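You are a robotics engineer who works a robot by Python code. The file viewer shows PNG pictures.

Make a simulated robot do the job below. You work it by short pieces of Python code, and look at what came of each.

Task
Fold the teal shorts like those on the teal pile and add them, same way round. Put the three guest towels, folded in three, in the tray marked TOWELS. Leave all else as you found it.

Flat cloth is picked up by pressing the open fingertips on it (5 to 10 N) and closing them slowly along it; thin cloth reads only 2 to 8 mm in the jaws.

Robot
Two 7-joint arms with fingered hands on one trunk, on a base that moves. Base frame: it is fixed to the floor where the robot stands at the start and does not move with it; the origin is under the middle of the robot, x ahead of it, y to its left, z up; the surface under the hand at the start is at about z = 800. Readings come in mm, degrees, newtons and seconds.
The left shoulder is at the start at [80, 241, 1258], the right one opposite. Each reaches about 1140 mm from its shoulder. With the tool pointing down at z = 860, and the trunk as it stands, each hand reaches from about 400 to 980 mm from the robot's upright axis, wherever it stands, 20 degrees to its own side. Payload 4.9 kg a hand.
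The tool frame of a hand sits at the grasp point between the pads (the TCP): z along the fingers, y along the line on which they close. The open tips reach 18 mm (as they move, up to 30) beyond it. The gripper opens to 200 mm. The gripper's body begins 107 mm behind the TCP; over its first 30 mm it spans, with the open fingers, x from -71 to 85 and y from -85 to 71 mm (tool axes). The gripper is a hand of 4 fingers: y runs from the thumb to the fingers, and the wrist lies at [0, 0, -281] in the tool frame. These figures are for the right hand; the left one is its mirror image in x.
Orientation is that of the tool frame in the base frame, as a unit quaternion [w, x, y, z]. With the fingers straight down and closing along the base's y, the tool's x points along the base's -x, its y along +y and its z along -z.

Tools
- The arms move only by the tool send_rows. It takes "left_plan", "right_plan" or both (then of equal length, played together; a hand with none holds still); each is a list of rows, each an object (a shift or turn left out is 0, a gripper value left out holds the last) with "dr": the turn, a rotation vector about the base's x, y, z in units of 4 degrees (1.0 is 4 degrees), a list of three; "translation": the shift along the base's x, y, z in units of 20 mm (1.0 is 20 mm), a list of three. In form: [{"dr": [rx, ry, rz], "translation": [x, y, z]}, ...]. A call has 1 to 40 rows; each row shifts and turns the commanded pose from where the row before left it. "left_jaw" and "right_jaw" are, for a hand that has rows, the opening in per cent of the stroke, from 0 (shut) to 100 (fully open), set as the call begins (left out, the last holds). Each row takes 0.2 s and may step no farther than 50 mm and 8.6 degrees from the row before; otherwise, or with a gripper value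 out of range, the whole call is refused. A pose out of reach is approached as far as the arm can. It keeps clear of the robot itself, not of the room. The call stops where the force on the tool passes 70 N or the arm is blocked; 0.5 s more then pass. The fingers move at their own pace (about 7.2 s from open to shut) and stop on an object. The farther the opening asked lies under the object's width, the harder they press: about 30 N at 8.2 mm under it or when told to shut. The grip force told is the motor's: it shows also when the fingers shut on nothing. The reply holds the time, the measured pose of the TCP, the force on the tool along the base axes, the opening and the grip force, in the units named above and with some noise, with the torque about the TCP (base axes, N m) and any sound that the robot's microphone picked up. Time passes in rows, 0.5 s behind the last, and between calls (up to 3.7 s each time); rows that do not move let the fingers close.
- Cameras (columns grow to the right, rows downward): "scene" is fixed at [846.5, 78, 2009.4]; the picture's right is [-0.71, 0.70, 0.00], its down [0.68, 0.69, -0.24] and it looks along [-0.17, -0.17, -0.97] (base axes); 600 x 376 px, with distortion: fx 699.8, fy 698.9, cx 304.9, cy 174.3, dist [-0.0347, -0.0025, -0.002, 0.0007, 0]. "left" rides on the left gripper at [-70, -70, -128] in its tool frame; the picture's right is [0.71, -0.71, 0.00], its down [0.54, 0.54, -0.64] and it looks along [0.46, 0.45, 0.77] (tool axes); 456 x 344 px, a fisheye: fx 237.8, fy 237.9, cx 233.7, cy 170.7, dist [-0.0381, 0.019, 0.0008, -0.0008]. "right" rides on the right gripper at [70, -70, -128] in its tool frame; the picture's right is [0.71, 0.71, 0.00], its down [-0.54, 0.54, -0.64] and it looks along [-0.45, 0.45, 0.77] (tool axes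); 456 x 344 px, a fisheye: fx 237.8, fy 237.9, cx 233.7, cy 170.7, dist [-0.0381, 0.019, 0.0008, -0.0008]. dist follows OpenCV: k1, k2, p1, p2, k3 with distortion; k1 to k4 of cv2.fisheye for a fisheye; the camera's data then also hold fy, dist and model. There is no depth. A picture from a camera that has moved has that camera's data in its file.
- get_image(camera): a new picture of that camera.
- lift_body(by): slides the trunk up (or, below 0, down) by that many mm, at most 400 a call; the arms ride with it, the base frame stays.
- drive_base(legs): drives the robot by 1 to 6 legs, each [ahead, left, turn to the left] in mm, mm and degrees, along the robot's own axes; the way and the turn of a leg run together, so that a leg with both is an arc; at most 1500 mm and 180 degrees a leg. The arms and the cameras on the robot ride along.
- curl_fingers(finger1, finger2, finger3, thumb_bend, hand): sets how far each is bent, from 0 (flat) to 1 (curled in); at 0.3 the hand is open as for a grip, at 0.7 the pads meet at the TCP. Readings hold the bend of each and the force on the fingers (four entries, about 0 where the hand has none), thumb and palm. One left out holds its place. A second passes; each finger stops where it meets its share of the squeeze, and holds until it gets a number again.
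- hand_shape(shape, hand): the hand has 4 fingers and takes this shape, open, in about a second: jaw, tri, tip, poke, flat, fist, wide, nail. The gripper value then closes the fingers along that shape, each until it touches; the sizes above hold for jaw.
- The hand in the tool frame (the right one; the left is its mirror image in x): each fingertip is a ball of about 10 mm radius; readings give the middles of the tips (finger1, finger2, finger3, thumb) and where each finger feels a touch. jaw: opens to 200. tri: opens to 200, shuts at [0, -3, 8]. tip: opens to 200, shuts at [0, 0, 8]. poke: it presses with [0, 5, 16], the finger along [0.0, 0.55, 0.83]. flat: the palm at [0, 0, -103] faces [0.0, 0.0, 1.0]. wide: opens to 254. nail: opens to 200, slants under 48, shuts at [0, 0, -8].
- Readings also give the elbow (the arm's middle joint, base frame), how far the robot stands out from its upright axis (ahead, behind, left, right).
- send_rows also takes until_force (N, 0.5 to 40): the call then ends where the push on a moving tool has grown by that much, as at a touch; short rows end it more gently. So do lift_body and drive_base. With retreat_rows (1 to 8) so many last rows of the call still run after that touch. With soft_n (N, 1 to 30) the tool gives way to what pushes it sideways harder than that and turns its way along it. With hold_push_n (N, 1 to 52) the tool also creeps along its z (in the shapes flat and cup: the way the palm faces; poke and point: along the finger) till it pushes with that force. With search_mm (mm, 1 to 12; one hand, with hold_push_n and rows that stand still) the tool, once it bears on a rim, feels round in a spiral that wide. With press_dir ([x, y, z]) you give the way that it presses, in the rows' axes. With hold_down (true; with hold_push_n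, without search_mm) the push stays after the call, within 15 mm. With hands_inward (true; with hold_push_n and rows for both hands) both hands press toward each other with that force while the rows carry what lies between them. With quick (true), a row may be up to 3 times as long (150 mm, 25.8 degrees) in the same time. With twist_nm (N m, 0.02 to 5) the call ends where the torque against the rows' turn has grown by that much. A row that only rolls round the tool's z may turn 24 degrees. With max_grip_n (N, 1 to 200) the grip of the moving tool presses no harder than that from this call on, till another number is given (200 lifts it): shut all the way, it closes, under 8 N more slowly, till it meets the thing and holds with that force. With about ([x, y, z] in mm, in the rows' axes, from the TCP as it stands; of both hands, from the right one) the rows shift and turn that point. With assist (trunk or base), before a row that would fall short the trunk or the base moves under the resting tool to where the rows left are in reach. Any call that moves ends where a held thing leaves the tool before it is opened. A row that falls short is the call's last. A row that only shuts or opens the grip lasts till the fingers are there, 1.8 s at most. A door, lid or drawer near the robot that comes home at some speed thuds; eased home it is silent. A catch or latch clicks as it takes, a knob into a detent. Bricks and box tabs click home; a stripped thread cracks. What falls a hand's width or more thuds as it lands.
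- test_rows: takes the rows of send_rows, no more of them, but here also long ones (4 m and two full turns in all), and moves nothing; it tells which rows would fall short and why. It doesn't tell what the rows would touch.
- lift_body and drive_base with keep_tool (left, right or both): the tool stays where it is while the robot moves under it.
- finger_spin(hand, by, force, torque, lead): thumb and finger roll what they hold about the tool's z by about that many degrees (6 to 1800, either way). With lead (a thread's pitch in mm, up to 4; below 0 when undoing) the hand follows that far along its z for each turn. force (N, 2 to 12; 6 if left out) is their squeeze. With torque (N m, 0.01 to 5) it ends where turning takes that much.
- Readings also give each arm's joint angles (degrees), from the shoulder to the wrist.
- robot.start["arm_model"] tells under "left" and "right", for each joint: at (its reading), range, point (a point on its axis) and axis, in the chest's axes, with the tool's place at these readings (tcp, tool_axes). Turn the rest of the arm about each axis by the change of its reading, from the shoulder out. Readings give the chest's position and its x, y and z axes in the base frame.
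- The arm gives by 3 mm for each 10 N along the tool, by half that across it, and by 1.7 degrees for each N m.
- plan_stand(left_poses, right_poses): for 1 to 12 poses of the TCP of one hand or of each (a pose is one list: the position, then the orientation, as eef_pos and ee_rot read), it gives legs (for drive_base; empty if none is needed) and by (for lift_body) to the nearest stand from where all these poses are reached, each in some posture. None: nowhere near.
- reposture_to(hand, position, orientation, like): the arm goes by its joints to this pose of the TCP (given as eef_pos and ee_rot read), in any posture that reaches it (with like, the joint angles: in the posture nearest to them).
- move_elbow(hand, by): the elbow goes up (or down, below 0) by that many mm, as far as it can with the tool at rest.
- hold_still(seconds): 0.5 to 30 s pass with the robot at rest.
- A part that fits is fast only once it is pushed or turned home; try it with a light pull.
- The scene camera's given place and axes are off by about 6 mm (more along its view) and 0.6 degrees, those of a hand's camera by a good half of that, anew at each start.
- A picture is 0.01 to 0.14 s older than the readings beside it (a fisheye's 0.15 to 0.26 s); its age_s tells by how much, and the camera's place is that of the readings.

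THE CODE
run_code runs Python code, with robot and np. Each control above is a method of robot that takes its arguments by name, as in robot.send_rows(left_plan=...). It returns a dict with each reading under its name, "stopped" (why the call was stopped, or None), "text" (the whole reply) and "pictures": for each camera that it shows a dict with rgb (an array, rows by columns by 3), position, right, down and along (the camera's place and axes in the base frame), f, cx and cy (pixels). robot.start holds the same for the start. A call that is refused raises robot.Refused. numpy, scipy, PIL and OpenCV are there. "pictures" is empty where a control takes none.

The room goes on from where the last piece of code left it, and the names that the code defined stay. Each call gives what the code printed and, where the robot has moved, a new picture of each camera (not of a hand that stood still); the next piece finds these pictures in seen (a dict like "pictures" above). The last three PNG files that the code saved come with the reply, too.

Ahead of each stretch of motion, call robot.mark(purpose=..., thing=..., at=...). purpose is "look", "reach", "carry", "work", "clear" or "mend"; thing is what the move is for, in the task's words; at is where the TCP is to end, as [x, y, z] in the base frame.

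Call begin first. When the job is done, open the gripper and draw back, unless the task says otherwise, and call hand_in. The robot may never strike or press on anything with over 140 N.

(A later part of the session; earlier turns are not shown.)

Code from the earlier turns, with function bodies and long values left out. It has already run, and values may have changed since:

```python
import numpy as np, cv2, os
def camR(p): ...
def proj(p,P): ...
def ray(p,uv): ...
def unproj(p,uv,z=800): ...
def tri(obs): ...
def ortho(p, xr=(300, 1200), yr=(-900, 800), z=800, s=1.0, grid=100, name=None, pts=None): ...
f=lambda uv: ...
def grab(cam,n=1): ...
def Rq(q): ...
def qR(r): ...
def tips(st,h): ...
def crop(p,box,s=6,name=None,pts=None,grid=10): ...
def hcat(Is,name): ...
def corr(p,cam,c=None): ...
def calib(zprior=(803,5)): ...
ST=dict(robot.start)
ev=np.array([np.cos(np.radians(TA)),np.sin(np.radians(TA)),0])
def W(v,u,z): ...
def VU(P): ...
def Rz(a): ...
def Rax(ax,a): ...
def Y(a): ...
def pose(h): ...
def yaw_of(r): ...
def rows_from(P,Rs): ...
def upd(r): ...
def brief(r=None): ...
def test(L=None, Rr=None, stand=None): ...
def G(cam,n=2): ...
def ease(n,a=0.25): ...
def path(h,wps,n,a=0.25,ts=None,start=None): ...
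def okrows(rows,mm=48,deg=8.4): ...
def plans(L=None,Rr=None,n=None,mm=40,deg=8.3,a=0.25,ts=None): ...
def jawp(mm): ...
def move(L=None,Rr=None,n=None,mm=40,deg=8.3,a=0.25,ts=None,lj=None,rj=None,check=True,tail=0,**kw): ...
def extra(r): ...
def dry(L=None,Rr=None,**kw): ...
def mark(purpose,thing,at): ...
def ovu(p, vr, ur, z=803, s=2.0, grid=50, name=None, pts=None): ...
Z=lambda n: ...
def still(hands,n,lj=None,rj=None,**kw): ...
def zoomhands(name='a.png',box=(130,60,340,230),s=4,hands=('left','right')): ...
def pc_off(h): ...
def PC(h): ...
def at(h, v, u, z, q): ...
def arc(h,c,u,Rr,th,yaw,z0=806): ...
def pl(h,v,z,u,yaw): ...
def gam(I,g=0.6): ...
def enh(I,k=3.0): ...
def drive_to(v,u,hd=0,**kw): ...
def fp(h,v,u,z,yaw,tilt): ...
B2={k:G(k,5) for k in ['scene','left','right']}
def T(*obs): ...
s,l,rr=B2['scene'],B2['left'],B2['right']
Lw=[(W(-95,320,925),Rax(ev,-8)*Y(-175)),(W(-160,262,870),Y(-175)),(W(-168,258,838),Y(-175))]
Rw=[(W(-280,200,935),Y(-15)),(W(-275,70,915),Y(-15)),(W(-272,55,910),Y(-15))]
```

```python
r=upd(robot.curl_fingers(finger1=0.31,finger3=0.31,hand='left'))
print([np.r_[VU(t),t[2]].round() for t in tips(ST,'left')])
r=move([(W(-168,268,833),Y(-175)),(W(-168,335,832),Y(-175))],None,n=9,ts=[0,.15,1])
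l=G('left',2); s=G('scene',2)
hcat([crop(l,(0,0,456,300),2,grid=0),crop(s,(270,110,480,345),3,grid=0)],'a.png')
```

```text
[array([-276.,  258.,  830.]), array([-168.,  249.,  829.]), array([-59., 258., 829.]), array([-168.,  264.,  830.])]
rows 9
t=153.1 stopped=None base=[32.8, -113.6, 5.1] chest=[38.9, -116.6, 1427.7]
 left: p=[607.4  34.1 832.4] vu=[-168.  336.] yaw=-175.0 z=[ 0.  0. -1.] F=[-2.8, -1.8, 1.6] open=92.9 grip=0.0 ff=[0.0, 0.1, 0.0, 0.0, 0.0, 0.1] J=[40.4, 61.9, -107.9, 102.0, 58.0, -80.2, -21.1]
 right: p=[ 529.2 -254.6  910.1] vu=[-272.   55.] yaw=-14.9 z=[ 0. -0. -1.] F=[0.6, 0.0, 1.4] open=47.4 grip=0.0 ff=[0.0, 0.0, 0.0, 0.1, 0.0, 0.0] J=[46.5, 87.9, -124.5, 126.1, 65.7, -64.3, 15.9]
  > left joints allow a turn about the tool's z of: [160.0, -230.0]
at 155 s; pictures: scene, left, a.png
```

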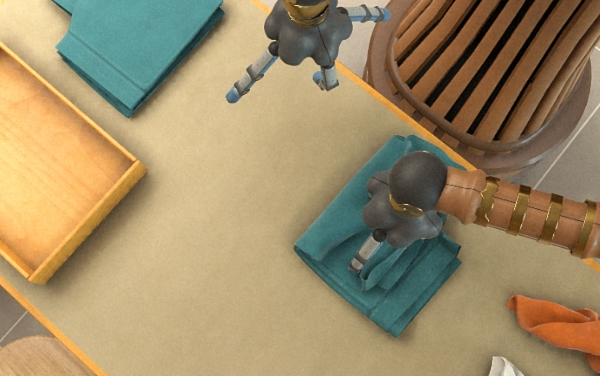

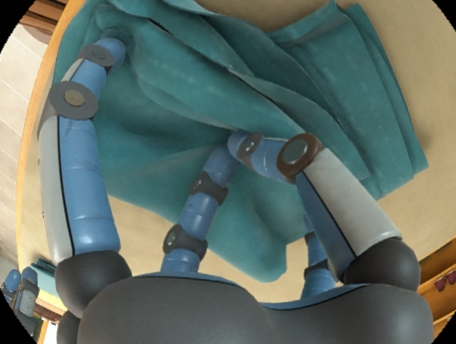

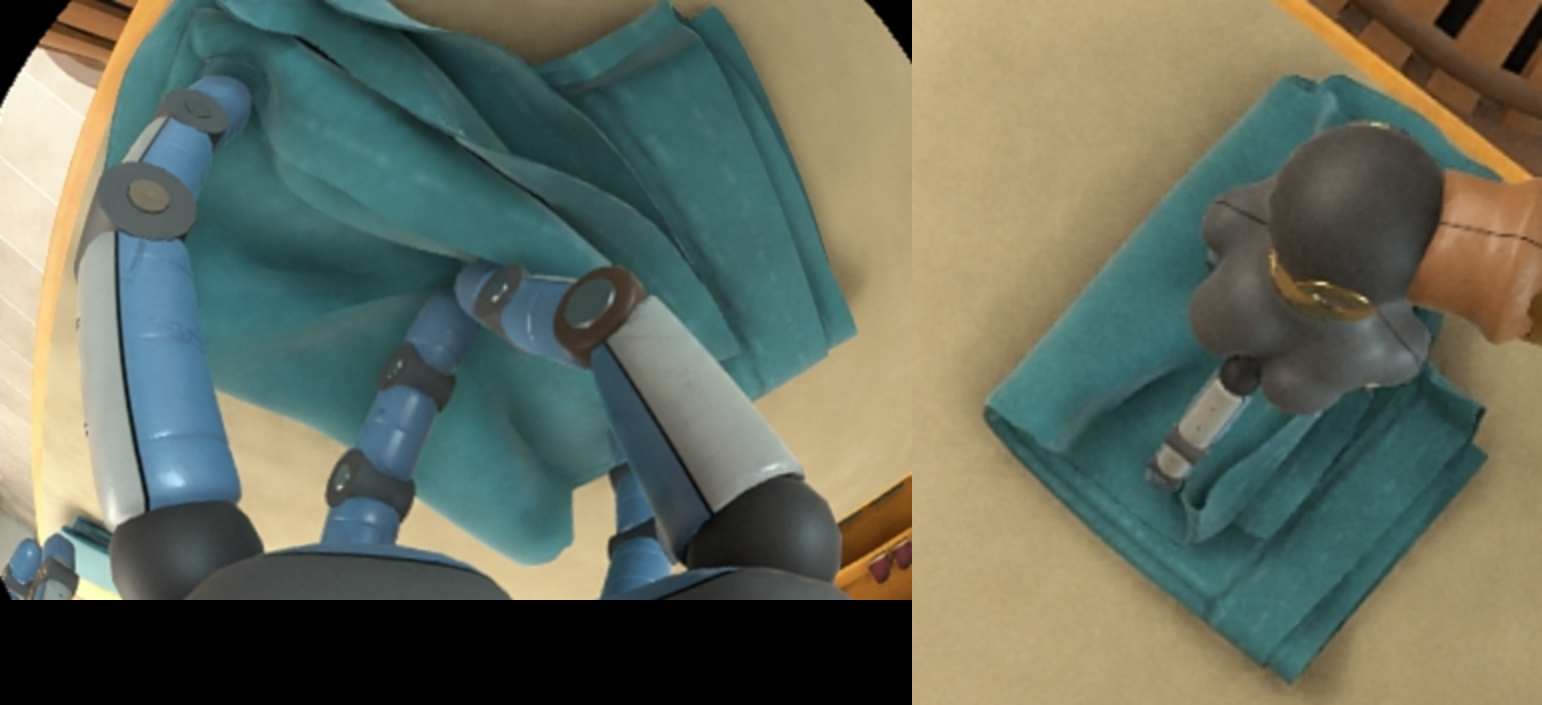

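```python
B2={k:G(k,4) for k in ['scene','left','right']}
ovu(B2['scene'],(-360,40),(120,520),z=820,s=2.6,name='a.png',pts=[VU(t) for t in tips(ST,'left')])
crop(B2['right'],(230,120,420,290),6,'b.png',grid=10)
crop(B2['left'],(40,0,440,290),4,'c.png',grid=20)
```

```text
at 159 s; pictures: a.png, b.png, c.png
```

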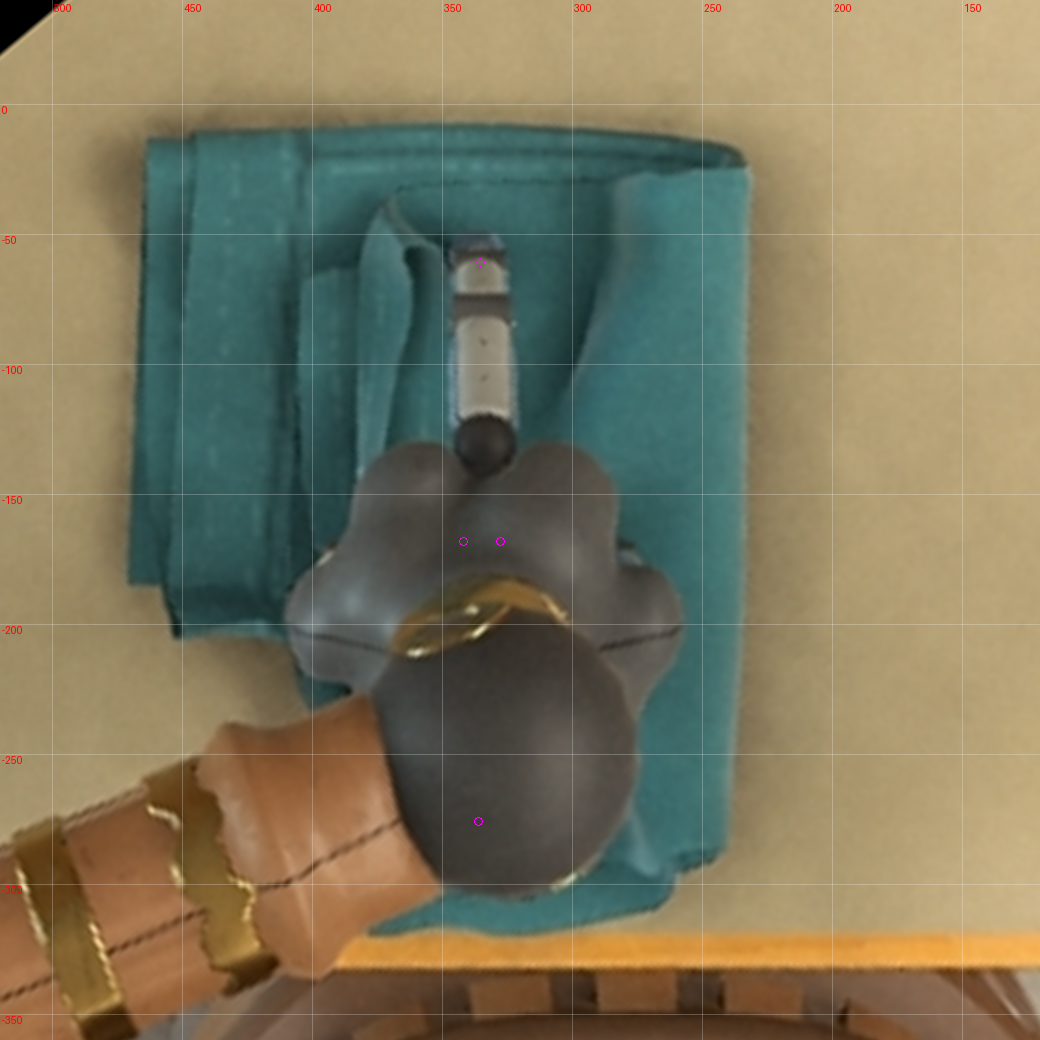

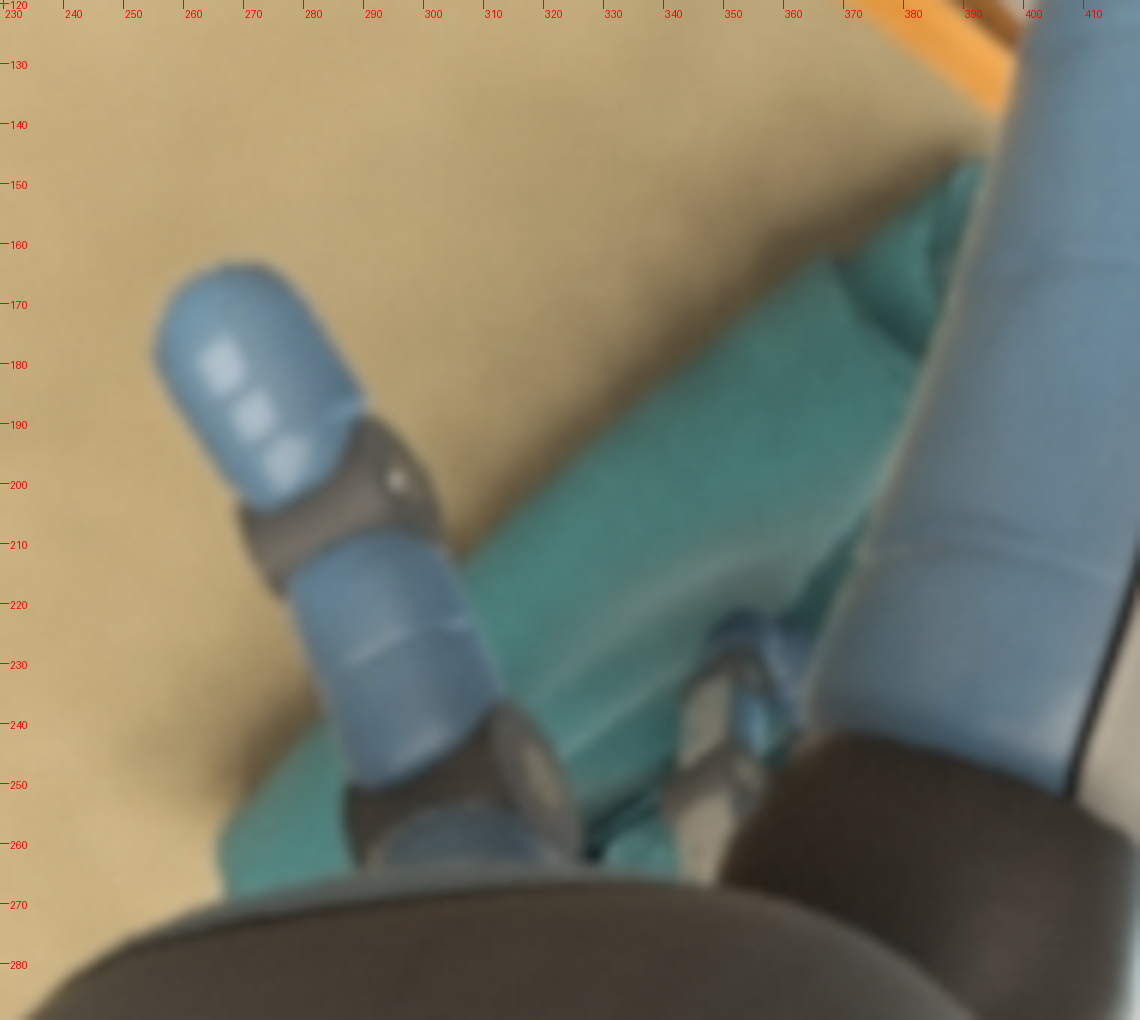

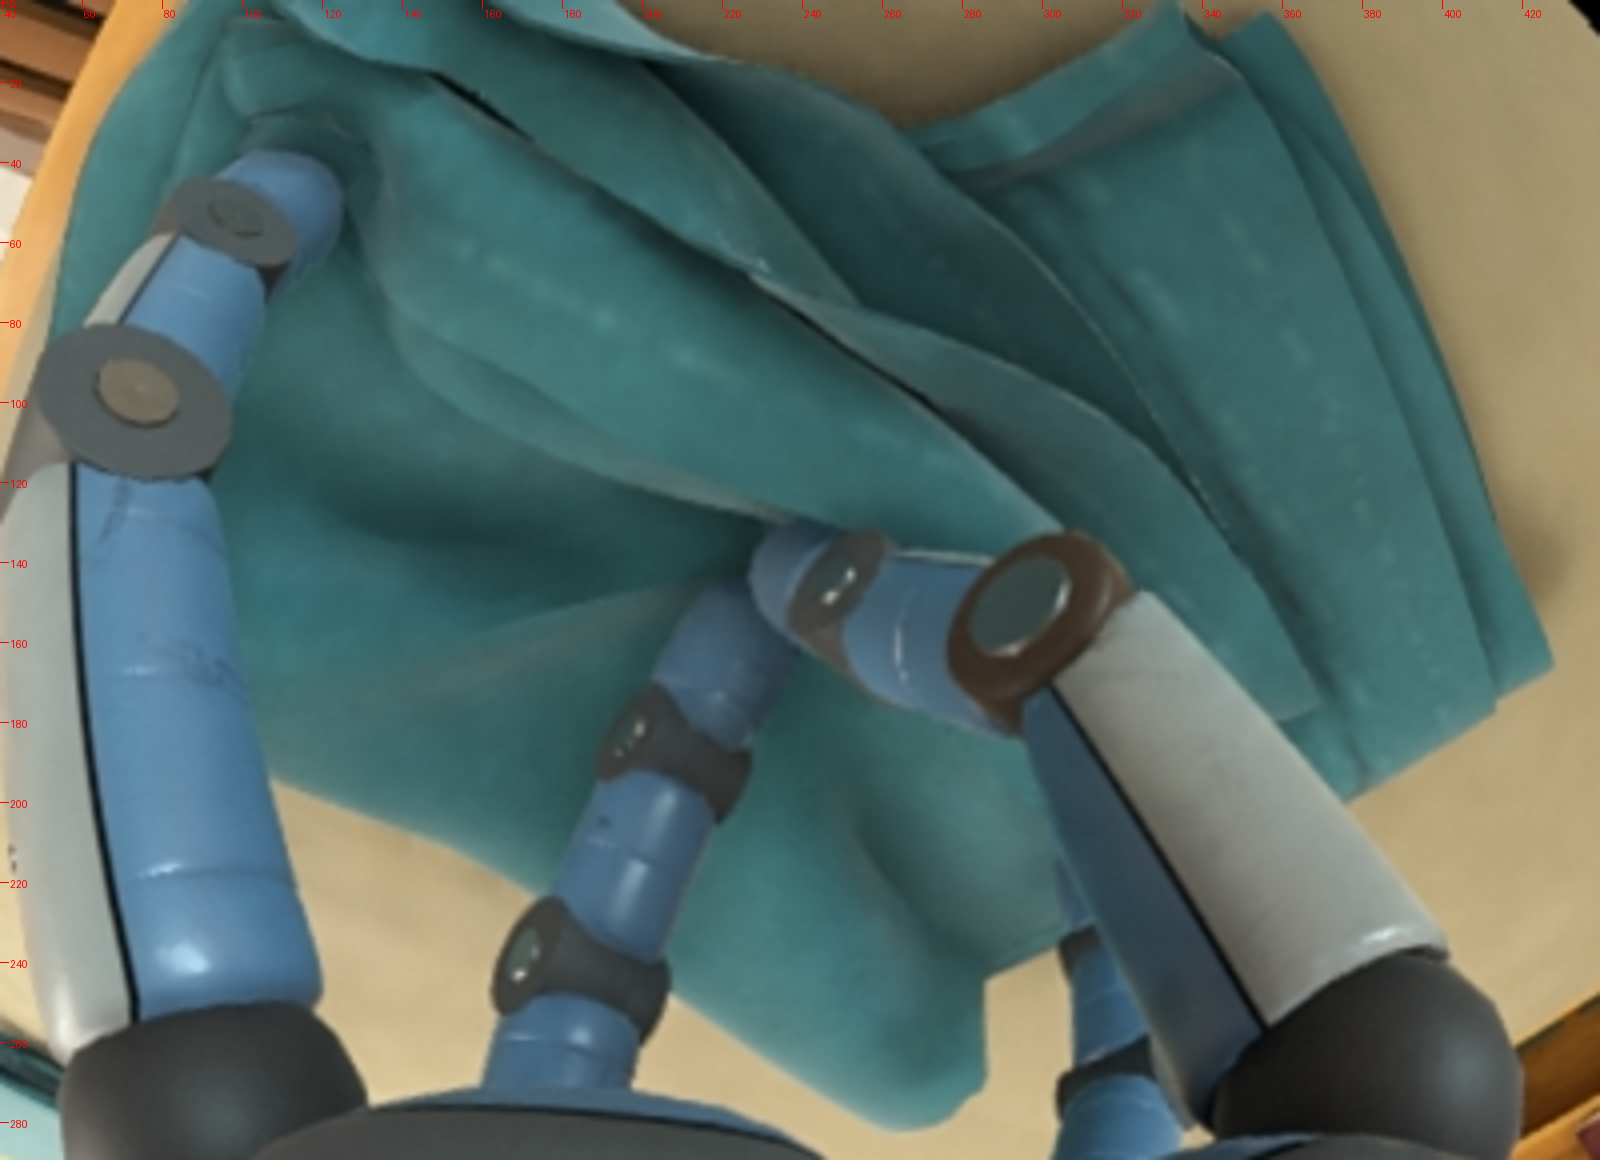

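```python
mark('mend','teal shorts',W(-168,272,832))
r=move([(W(-168,272,832),Y(-175))],None,n=9)
B2={k:G(k,3) for k in ['scene','left','right']}
hcat([ovu(B2['scene'],(-360,40),(120,520),z=820,s=2.2,pts=[VU(t) for t in tips(ST,'left')]),crop(B2['right'],(220,120,400,290),5,grid=10)],'a.png')
crop(B2['left'],(40,0,440,290),3,'c.png',grid=20)
```

```text
rows 9
t=160.8 stopped=None base=[32.8, -113.6, 5.1] chest=[39.2, -117.1, 1427.7]
 left: p=[613.5 -29.4 831.5] vu=[-168.  272.] yaw=-175.4 z=[-0.    0.01 -1.  ] F=[-1.3, 1.8, -0.1] open=92.9 grip=0.0 ff=[0.0, 0.1, 0.0, 0.0, 0.0, 0.0] J=[31.9, 60.7, -105.0, 98.3, 58.1, -81.4, -17.7]
 right: p=[ 529.3 -254.9  910. ] vu=[-272.   55.] yaw=-14.9 z=[ 0. -0. -1.] F=[0.8, 0.1, 1.2] open=47.4 grip=0.1 ff=[0.0, 0.0, 0.0, 0.0, 0.0, 0.0] J=[46.5, 87.9, -124.5, 126.1, 65.7, -64.3, 15.9]
  > left joints allow a turn about the tool's z of: [160.0, -230.0]
at 161 s; pictures: scene, left, a.png, c.png
```

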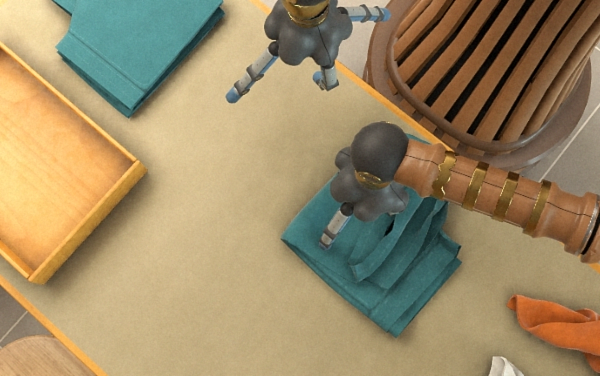

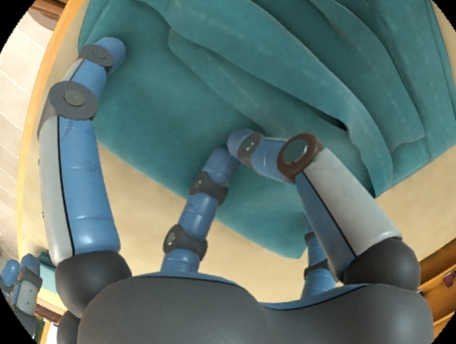

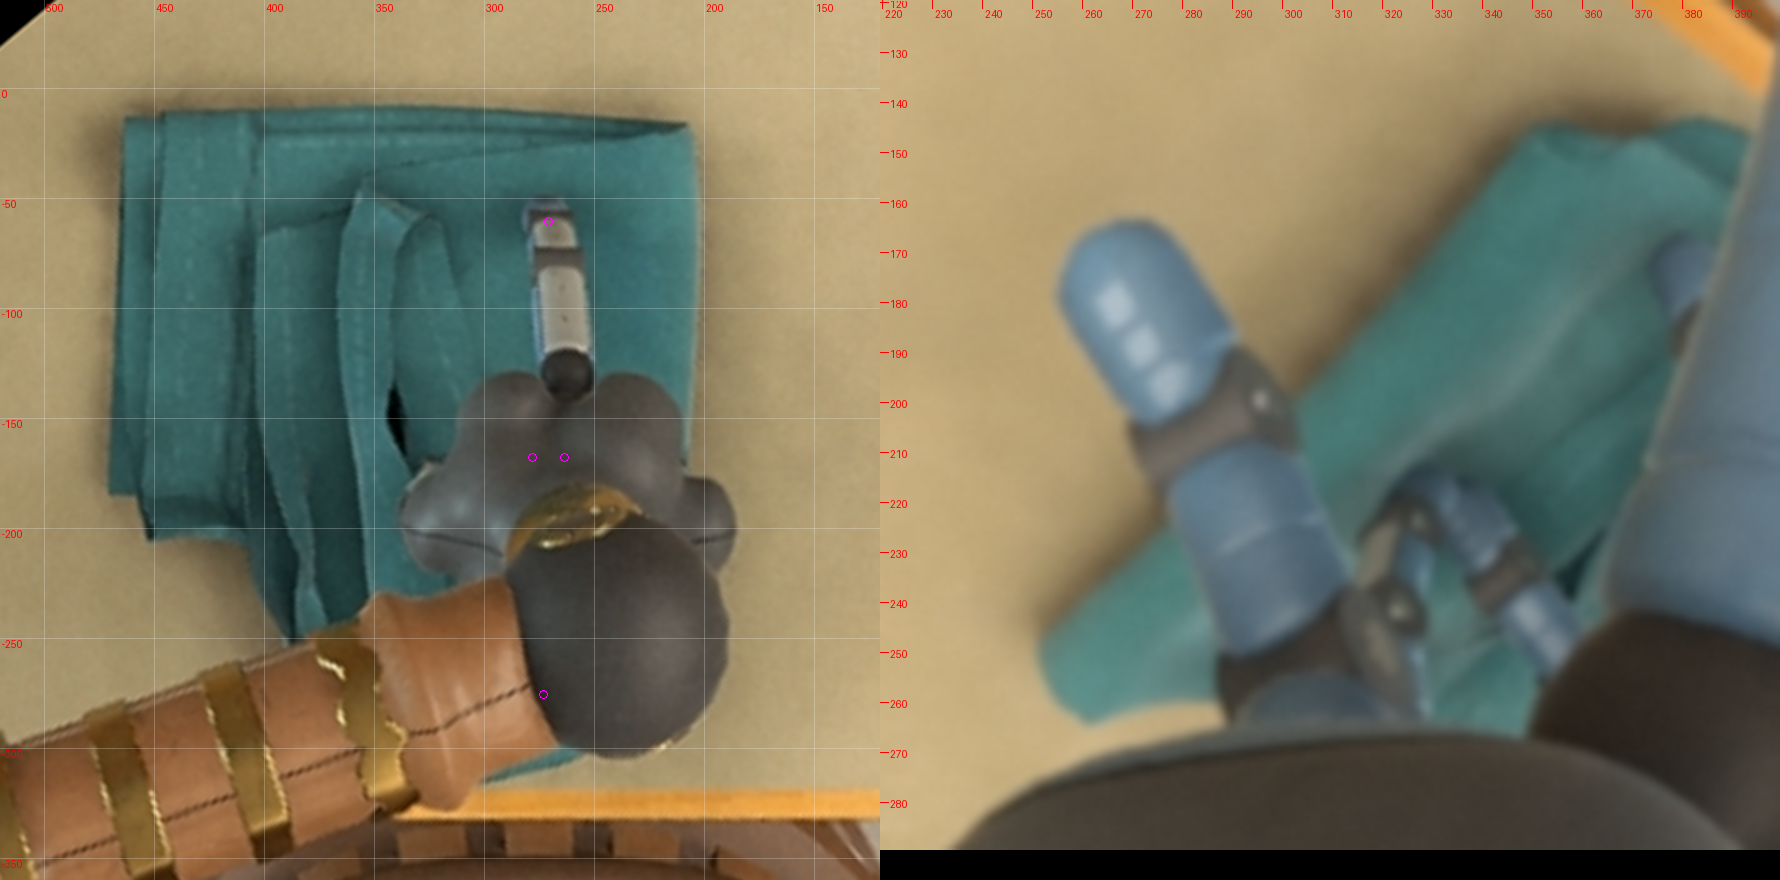

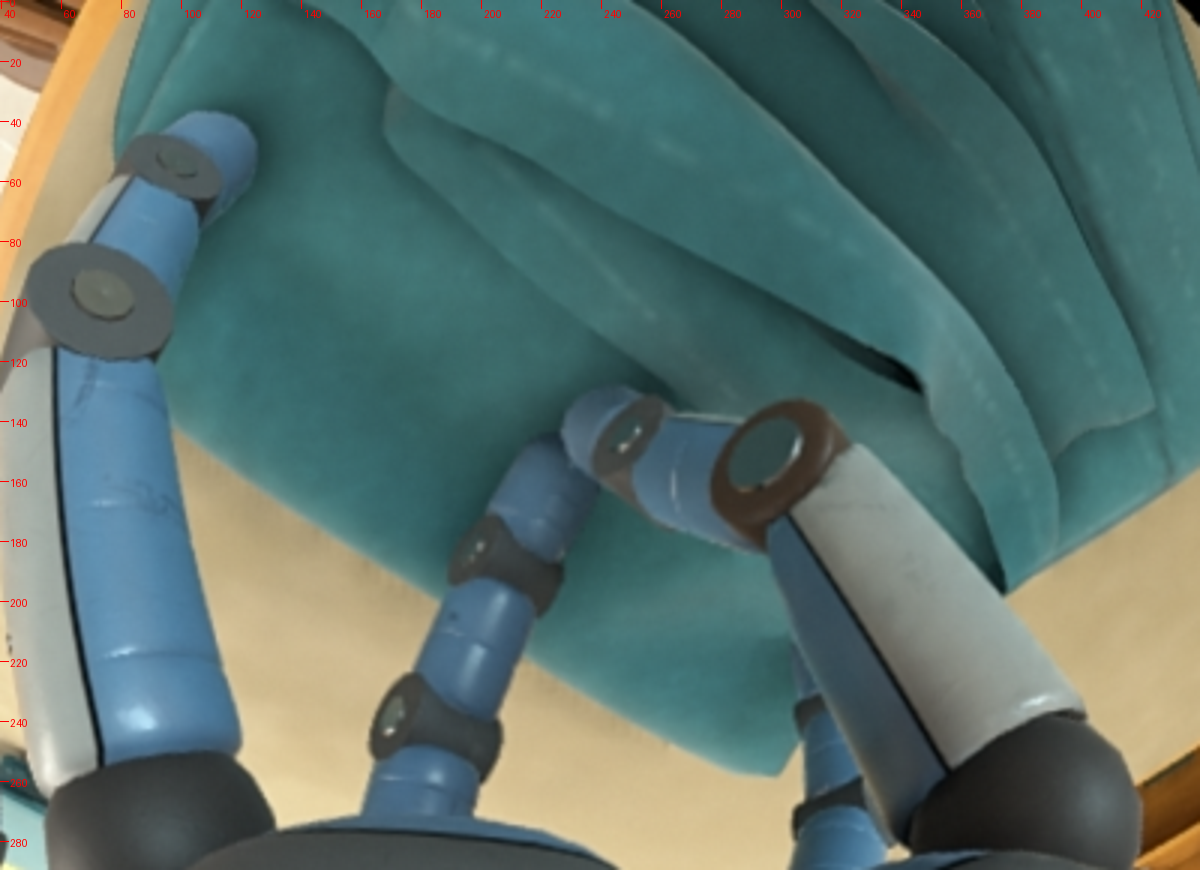

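```python
mark('work','teal shorts',W(-205,225,826))
qP=Rax(ev,32)*Y(5.15); qK=Rax(ev,-15)*Y(-174.85)
def tipat(q,P,off=(0,0,7)): return (np.array(P)-q.apply(off),q)
Lw=[(W(-166,274,846),Y(-175)),tipat(qK,W(-160,286,842))]
Rw=[(W(-235,150,895),Rax(ev,20)*Y(0)),tipat(qP,W(-205,224,850))]
dry(Lw,Rw,n=12)
r=move(Lw,Rw,n=13,rj=0)
print([np.r_[VU(t),t[2]].round() for t in tips(ST,'right')])
print([np.r_[VU(t),t[2]].round() for t in tips(ST,'left')])
zoomhands('b.png',box=(0,0,456,300),s=2)
```

```text
12 every row is in reach
left fingertips at the last pose, as now bent (base frame): [[512.0, -25.0, 842.0], [620.0, -23.0, 842.0], [727.0, -5.0, 841.0], [619.0, -9.0, 838.0]]
right fingertips at the last pose, as now bent (base frame): [[436.0, -104.0, 868.0], [578.0, -51.0, 867.0], [725.0, -77.0, 865.0], [583.0, -108.0, 831.0]]
rows 13
t=162.2 stopped=stopped in row 4 (left hand): the held thing left the tool; the commanded pose is now the measured one base=[32.8, -113.6, 5.1] chest=[39.3, -116.8, 1428.8]
 left: p=[614.5 -27.1 843.6] vu=[-167.  274.] yaw=-175.0 z=[-0.01 -0.   -1.  ] F=[-0.6, 0.4, -1.3] open=92.9 grip=0.0 ff=[0.1, 0.0, 0.0, 0.0, 0.0, 0.1] J=[32.5, 61.2, -104.2, 99.1, 59.1, -82.2, -17.5]
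 right: p=[ 540.1 -216.7  906.8] vu=[-258.   92.] yaw=-9.5 z=[ 0.    0.13 -0.99] F=[-0.9, 0.9, 0.2] open=18.9 grip=0.1 ff=[0.0, 0.0, 0.0, 0.1, 0.0, 0.1] J=[46.7, 86.1, -123.6, 124.0, 66.2, -57.9, 8.3]
  > left joints allow a turn about the tool's z of: [160.0, -230.0]
  > right joints allow a turn about the tool's z of: [210.0, -200.0]
  > stopped in row 4 (left hand): the held thing left the tool; the commanded pose is now the measured one
[array([-400.,  127.,  923.]), array([-253.,  111.,  900.]), array([-120.,   56.,  914.]), array([-262.,   74.,  897.])]
[array([-274.,  274.,  836.]), array([-167.,  266.,  835.]), array([-60., 274., 835.]), array([-167.,  280.,  835.])]
at 163 s; pictures: scene, right, left, b.png
```

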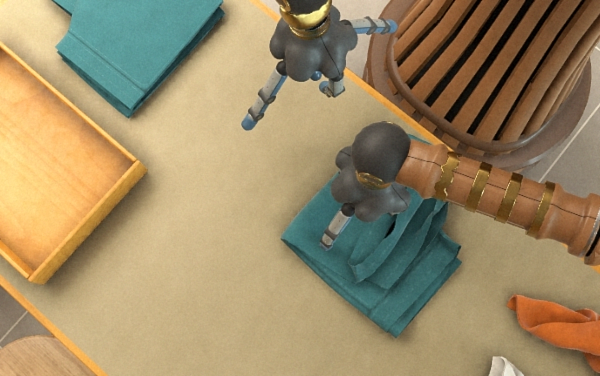

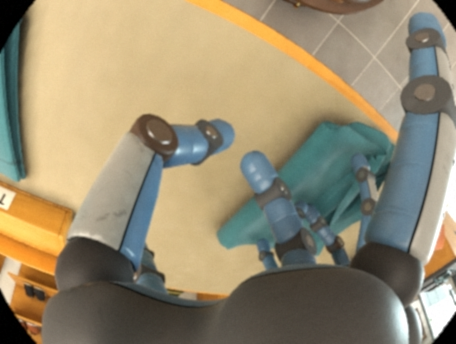

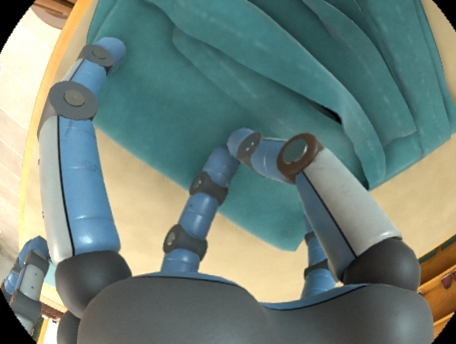

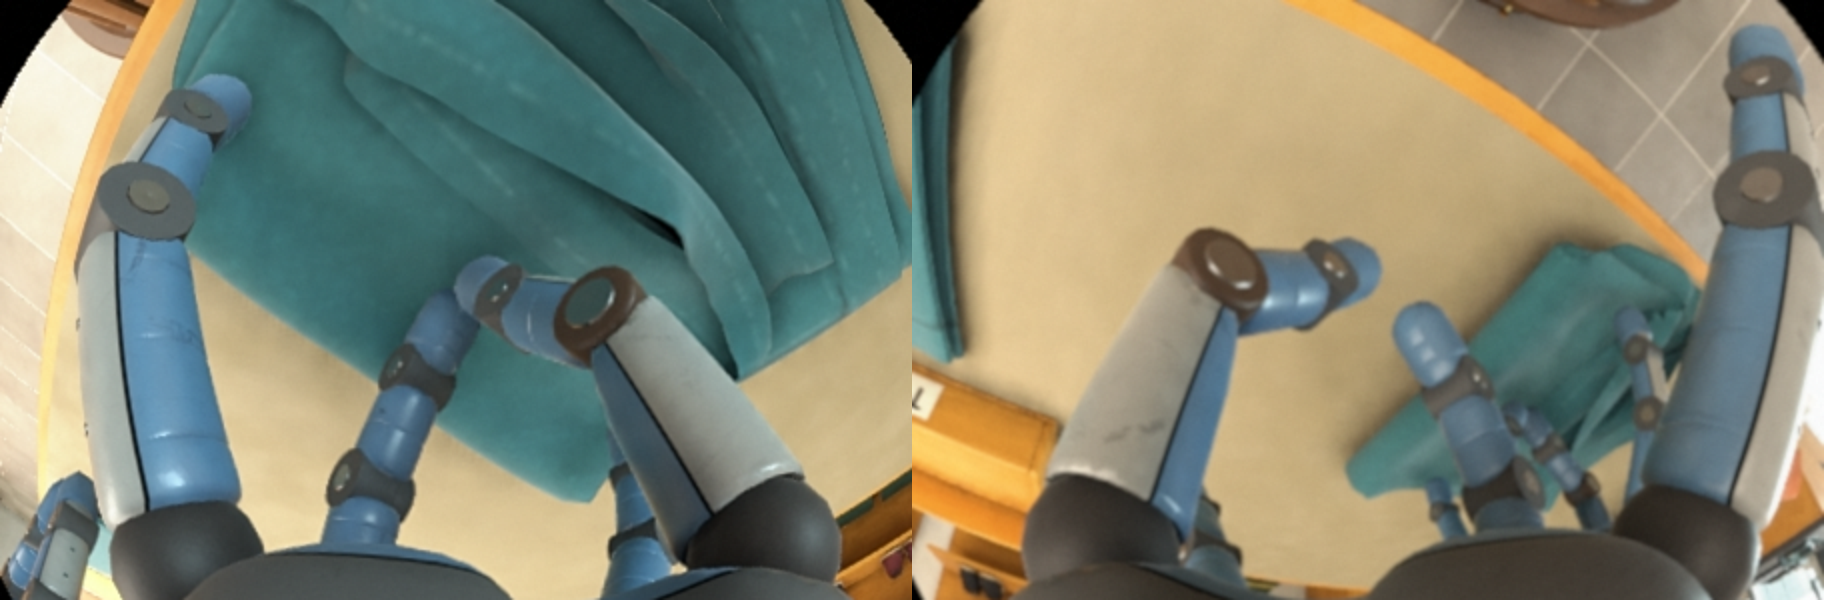

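```python
r=upd(robot.curl_fingers(finger2=0.64,thumb_bend=0.64,hand='left'))
qK=Rax(ev,-8)*Y(-174.85)
Lw=[tipat(qK,W(-160,266,841))]
Rw=[tipat(qP,W(-208,238,846))]
r=move(Lw,Rw,n=9,rj=19)
mark('work','teal shorts',W(-208,238,830))
r=move(None,[tipat(qP,W(-208,238,827))],n=4)
print([np.r_[VU(t),t[2]].round() for t in tips(ST,'right')])
print([np.r_[VU(t),t[2]].round() for t in tips(ST,'left')])
zoomhands('b.png',box=(0,0,456,300),s=2)
```

```text
rows 9
t=166.3 stopped=None base=[32.8, -113.6, 5.1] chest=[39.3, -116.3, 1429.1]
 left: p=[622.3 -32.9 848. ] vu=[-159.  267.] yaw=-175.2 z=[ 0.02 -0.14 -0.99] F=[-0.8, 0.8, 0.2] open=95.5 grip=0.0 ff=[0.0, 0.0, 0.0, 0.0, 0.0, 0.1] J=[37.2, 59.3, -103.2, 100.4, 59.9, -76.5, -22.2]
 right: p=[576.8 -70.  852.2] vu=[-208.  235.] yaw=5.3 z=[-0.05  0.53 -0.85] F=[-1.7, -0.9, -1.2] open=19.2 grip=0.0 ff=[0.0, 0.1, 0.0, 0.0, 0.0, 0.0] J=[42.4, 73.2, -122.6, 107.1, 74.7, -35.2, -22.8]
  > left joints allow a turn about the tool's z of: [160.0, -230.0]
  > right joints allow a turn about the tool's z of: [230.0, -190.0]
rows 4
t=167.6 stopped=None base=[32.8, -113.6, 5.1] chest=[38.9, -116.6, 1429.0]
 left: p=[622.  -32.9 847.5] vu=[-160.  268.] yaw=-175.1 z=[ 0.02 -0.14 -0.99] F=[-0.5, -0.3, 0.0] open=95.5 grip=0.0 ff=[0.0, 0.0, 0.0, 0.0, 0.0, 0.0] J=[37.1, 59.3, -103.2, 100.3, 59.8, -76.6, -22.0]
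 right: p=[576.9 -71.3 834.4] vu=[-208.  233.] yaw=5.3 z=[-0.05  0.53 -0.85] F=[-1.7, -1.5, 3.4] open=18.5 grip=0.0 ff=[0.0, 0.0, 0.0, 0.1, 0.0, 0.0] J=[41.7, 72.5, -124.0, 105.3, 74.5, -33.6, -23.5]
  > right joints allow a turn about the tool's z of: [230.0, -180.0]
[array([-354.,  226.,  845.]), array([-208.,  255.,  838.]), array([-64., 228., 844.]), array([-207.,  223.,  820.])]
[array([-267.,  267.,  839.]), array([-160.,  242.,  843.]), array([-53., 266., 840.]), array([-160.,  291.,  837.])]
at 168 s; pictures: scene, right, left, b.png
```

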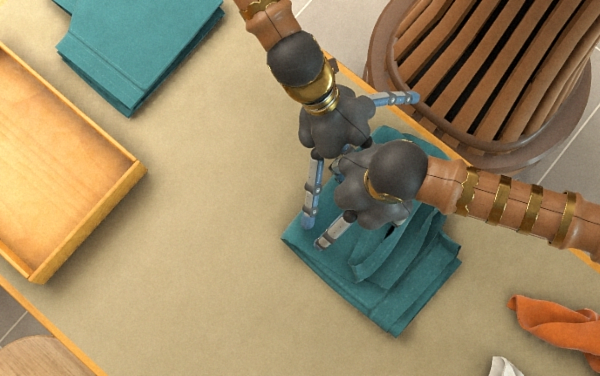

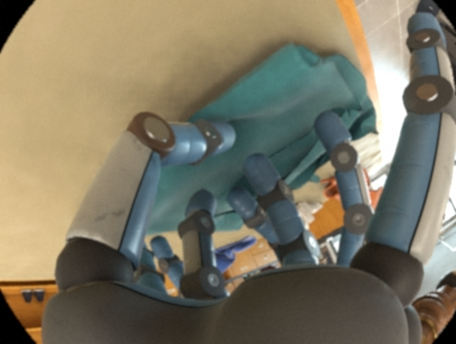

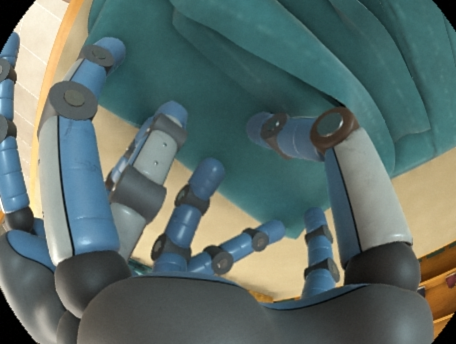

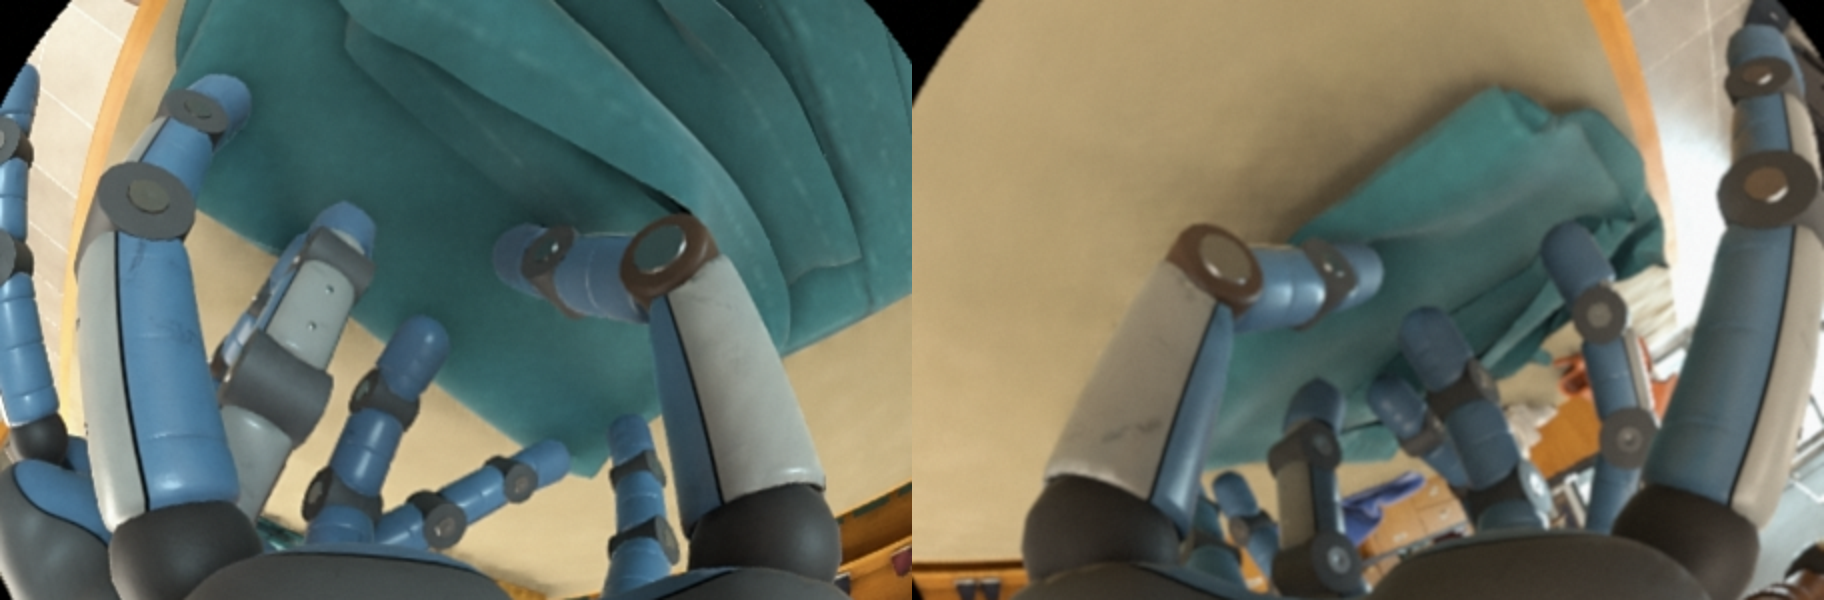

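```python
mark('work','teal shorts',W(-166,390,838))
r=move([tipat(qK,W(-162,276,833)),tipat(qK,W(-166,345,832))],None,n=10,ts=[0,.17,1])
l=G('left',2); s=G('scene',2)
hcat([crop(l,(0,0,456,300),2,grid=0),ovu(s,(-360,40),(120,520),z=820,s=2)],'a.png')
```

```text
rows 10
t=170.7 stopped=None base=[32.8, -113.6, 5.1] chest=[38.5, -116.0, 1429.6]
 left: p=[608.5  44.6 838.6] vu=[-166.  346.] yaw=-174.6 z=[ 0.01 -0.14 -0.99] F=[-0.8, -1.0, 0.0] open=95.5 grip=0.1 ff=[0.1, 0.1, 0.0, 0.0, 0.1, 0.0] J=[47.3, 60.3, -107.2, 103.3, 60.8, -74.8, -27.5]
 right: p=[577.  -70.5 835. ] vu=[-208.  234.] yaw=5.3 z=[-0.05  0.53 -0.85] F=[-2.1, -0.5, 6.3] open=18.9 grip=0.1 ff=[0.0, 0.1, 0.0, 0.1, 0.1, 0.0] J=[41.7, 72.4, -124.0, 105.3, 74.4, -33.6, -23.5]
  > left joints allow a turn about the tool's z of: [160.0, -240.0]
at 172 s; pictures: scene, left, a.png
```

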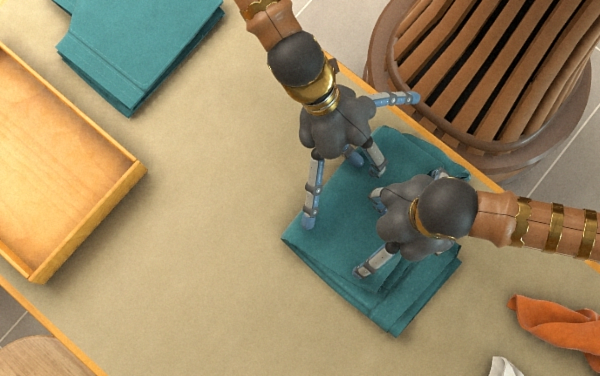

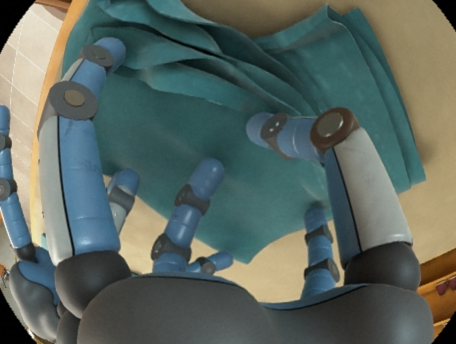

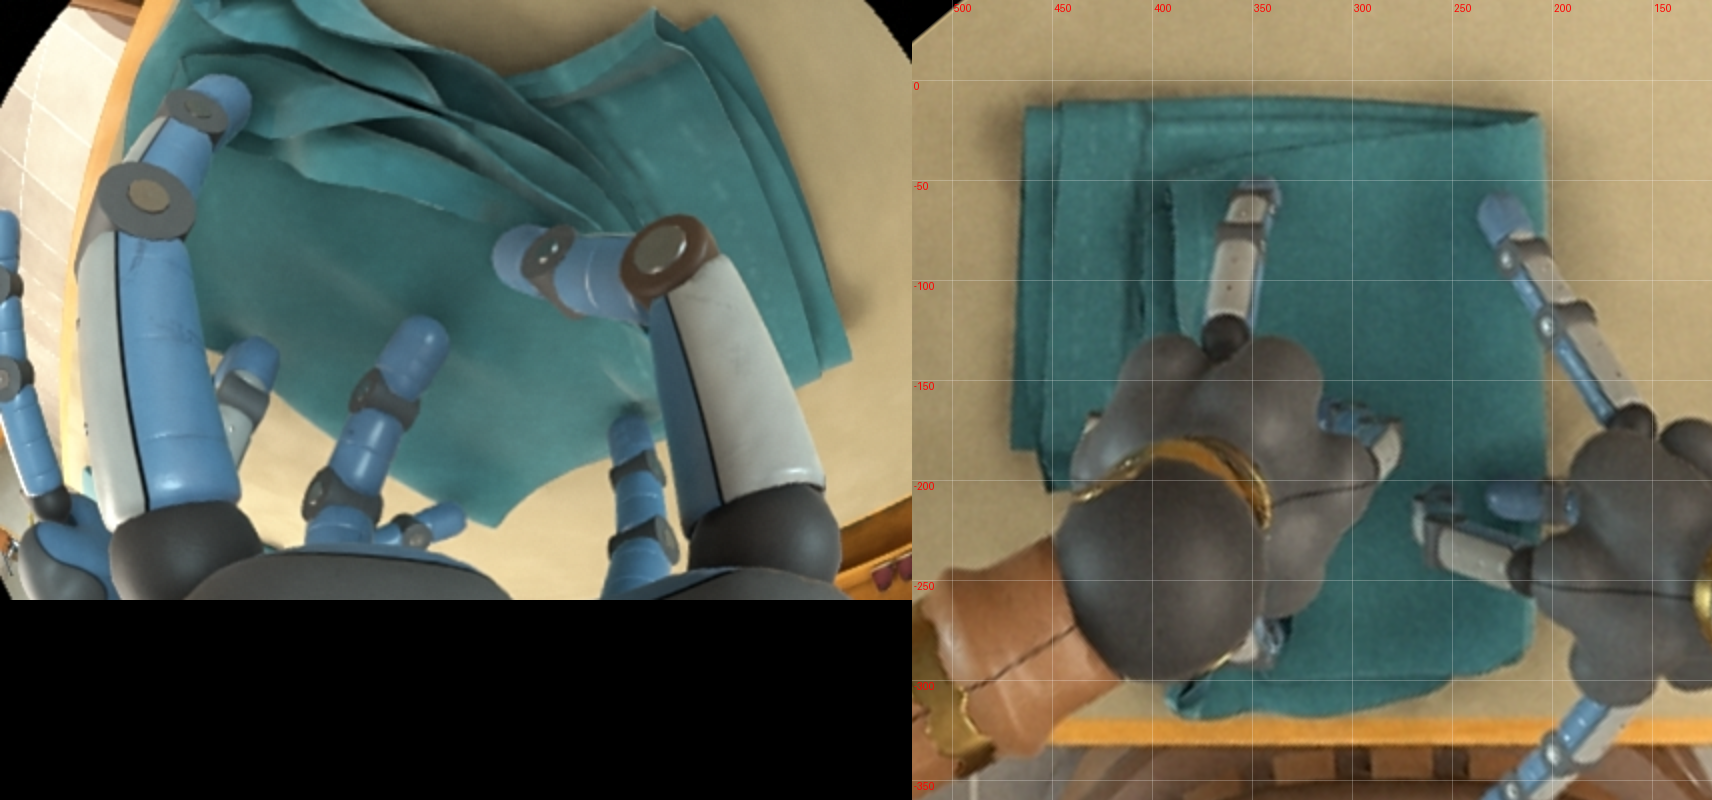

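```python
r=move([tipat(qK,W(-166,385,830)),tipat(qK,W(-166,412,828))],None,n=9)
l1=G('left',2)
mark('clear','teal shorts',W(-130,360,930))
r=move([tipat(qK,W(-166,418,860)),(W(-140,390,930),Y(-175))],[tipat(qP,W(-212,225,852)),(W(-250,170,890),Rax(ev,15)*Y(0))],n=8,ts=[0,.3,1])
B2={k:G(k,3) for k in ['scene','left','right']}
hcat([crop(l1,(0,0,456,300),2,grid=0),crop(B2['left'],(0,0,456,300),2,grid=0)],'b.png')
hcat([ovu(B2['scene'],(-360,40),(120,520),z=820,s=2.2),crop(B2['right'],(150,30,420,290),3,grid=0)],'a.png')
```

```text
rows 9
t=174.3 stopped=None base=[32.8, -113.6, 5.1] chest=[38.3, -115.6, 1429.6]
 left: p=[602.2 111.6 834.7] vu=[-166.  413.] yaw=-175.1 z=[ 0.02 -0.14 -0.99] F=[-2.7, -3.0, -0.8] open=95.5 grip=0.2 ff=[0.0, 0.0, 0.0, 0.1, 0.0, 0.1] J=[55.0, 61.8, -109.5, 104.4, 61.6, -73.5, -33.9]
 right: p=[577.  -70.3 834.9] vu=[-208.  234.] yaw=5.3 z=[-0.05  0.53 -0.85] F=[-2.1, -0.3, 5.1] open=20.4 grip=0.1 ff=[0.1, 0.0, 0.1, 0.0, 0.0, 0.1] J=[41.7, 72.4, -124.0, 105.2, 74.5, -33.6, -23.5]
  > left joints allow a turn about the tool's z of: [150.0, -240.0]
rows 8
t=175.3 stopped=stopped in row 3 (left hand): the held thing left the tool; the commanded pose is now the measured one base=[32.8, -113.6, 5.1] chest=[38.5, -116.0, 1428.9]
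 left: p=[601.8 116.7 869.2] vu=[-166.  418.] yaw=-174.6 z=[ 0.01 -0.13 -0.99] F=[0.5, -2.0, -0.9] open=95.5 grip=0.0 ff=[0.0, 0.0, 0.1, 0.0, 0.0, 0.1] J=[55.3, 64.5, -107.7, 107.5, 64.1, -75.9, -32.1]
 right: p=[573.  -85.3 856.2] vu=[-213.  220.] yaw=4.9 z=[-0.05  0.51 -0.86] F=[-1.2, -0.3, 1.1] open=18.5 grip=0.0 ff=[0.1, 0.0, 0.0, 0.1, 0.0, 0.1] J=[43.3, 74.8, -123.4, 108.6, 74.9, -35.6, -22.1]
  > left joints allow a turn about the tool's z of: [150.0, -240.0]
  > right joints allow a turn about the tool's z of: [230.0, -180.0]
  > stopped in row 3 (left hand): the held thing left the tool; the commanded pose is now the measured one
at 175 s; pictures: scene, right, left, b.png, a.png
```

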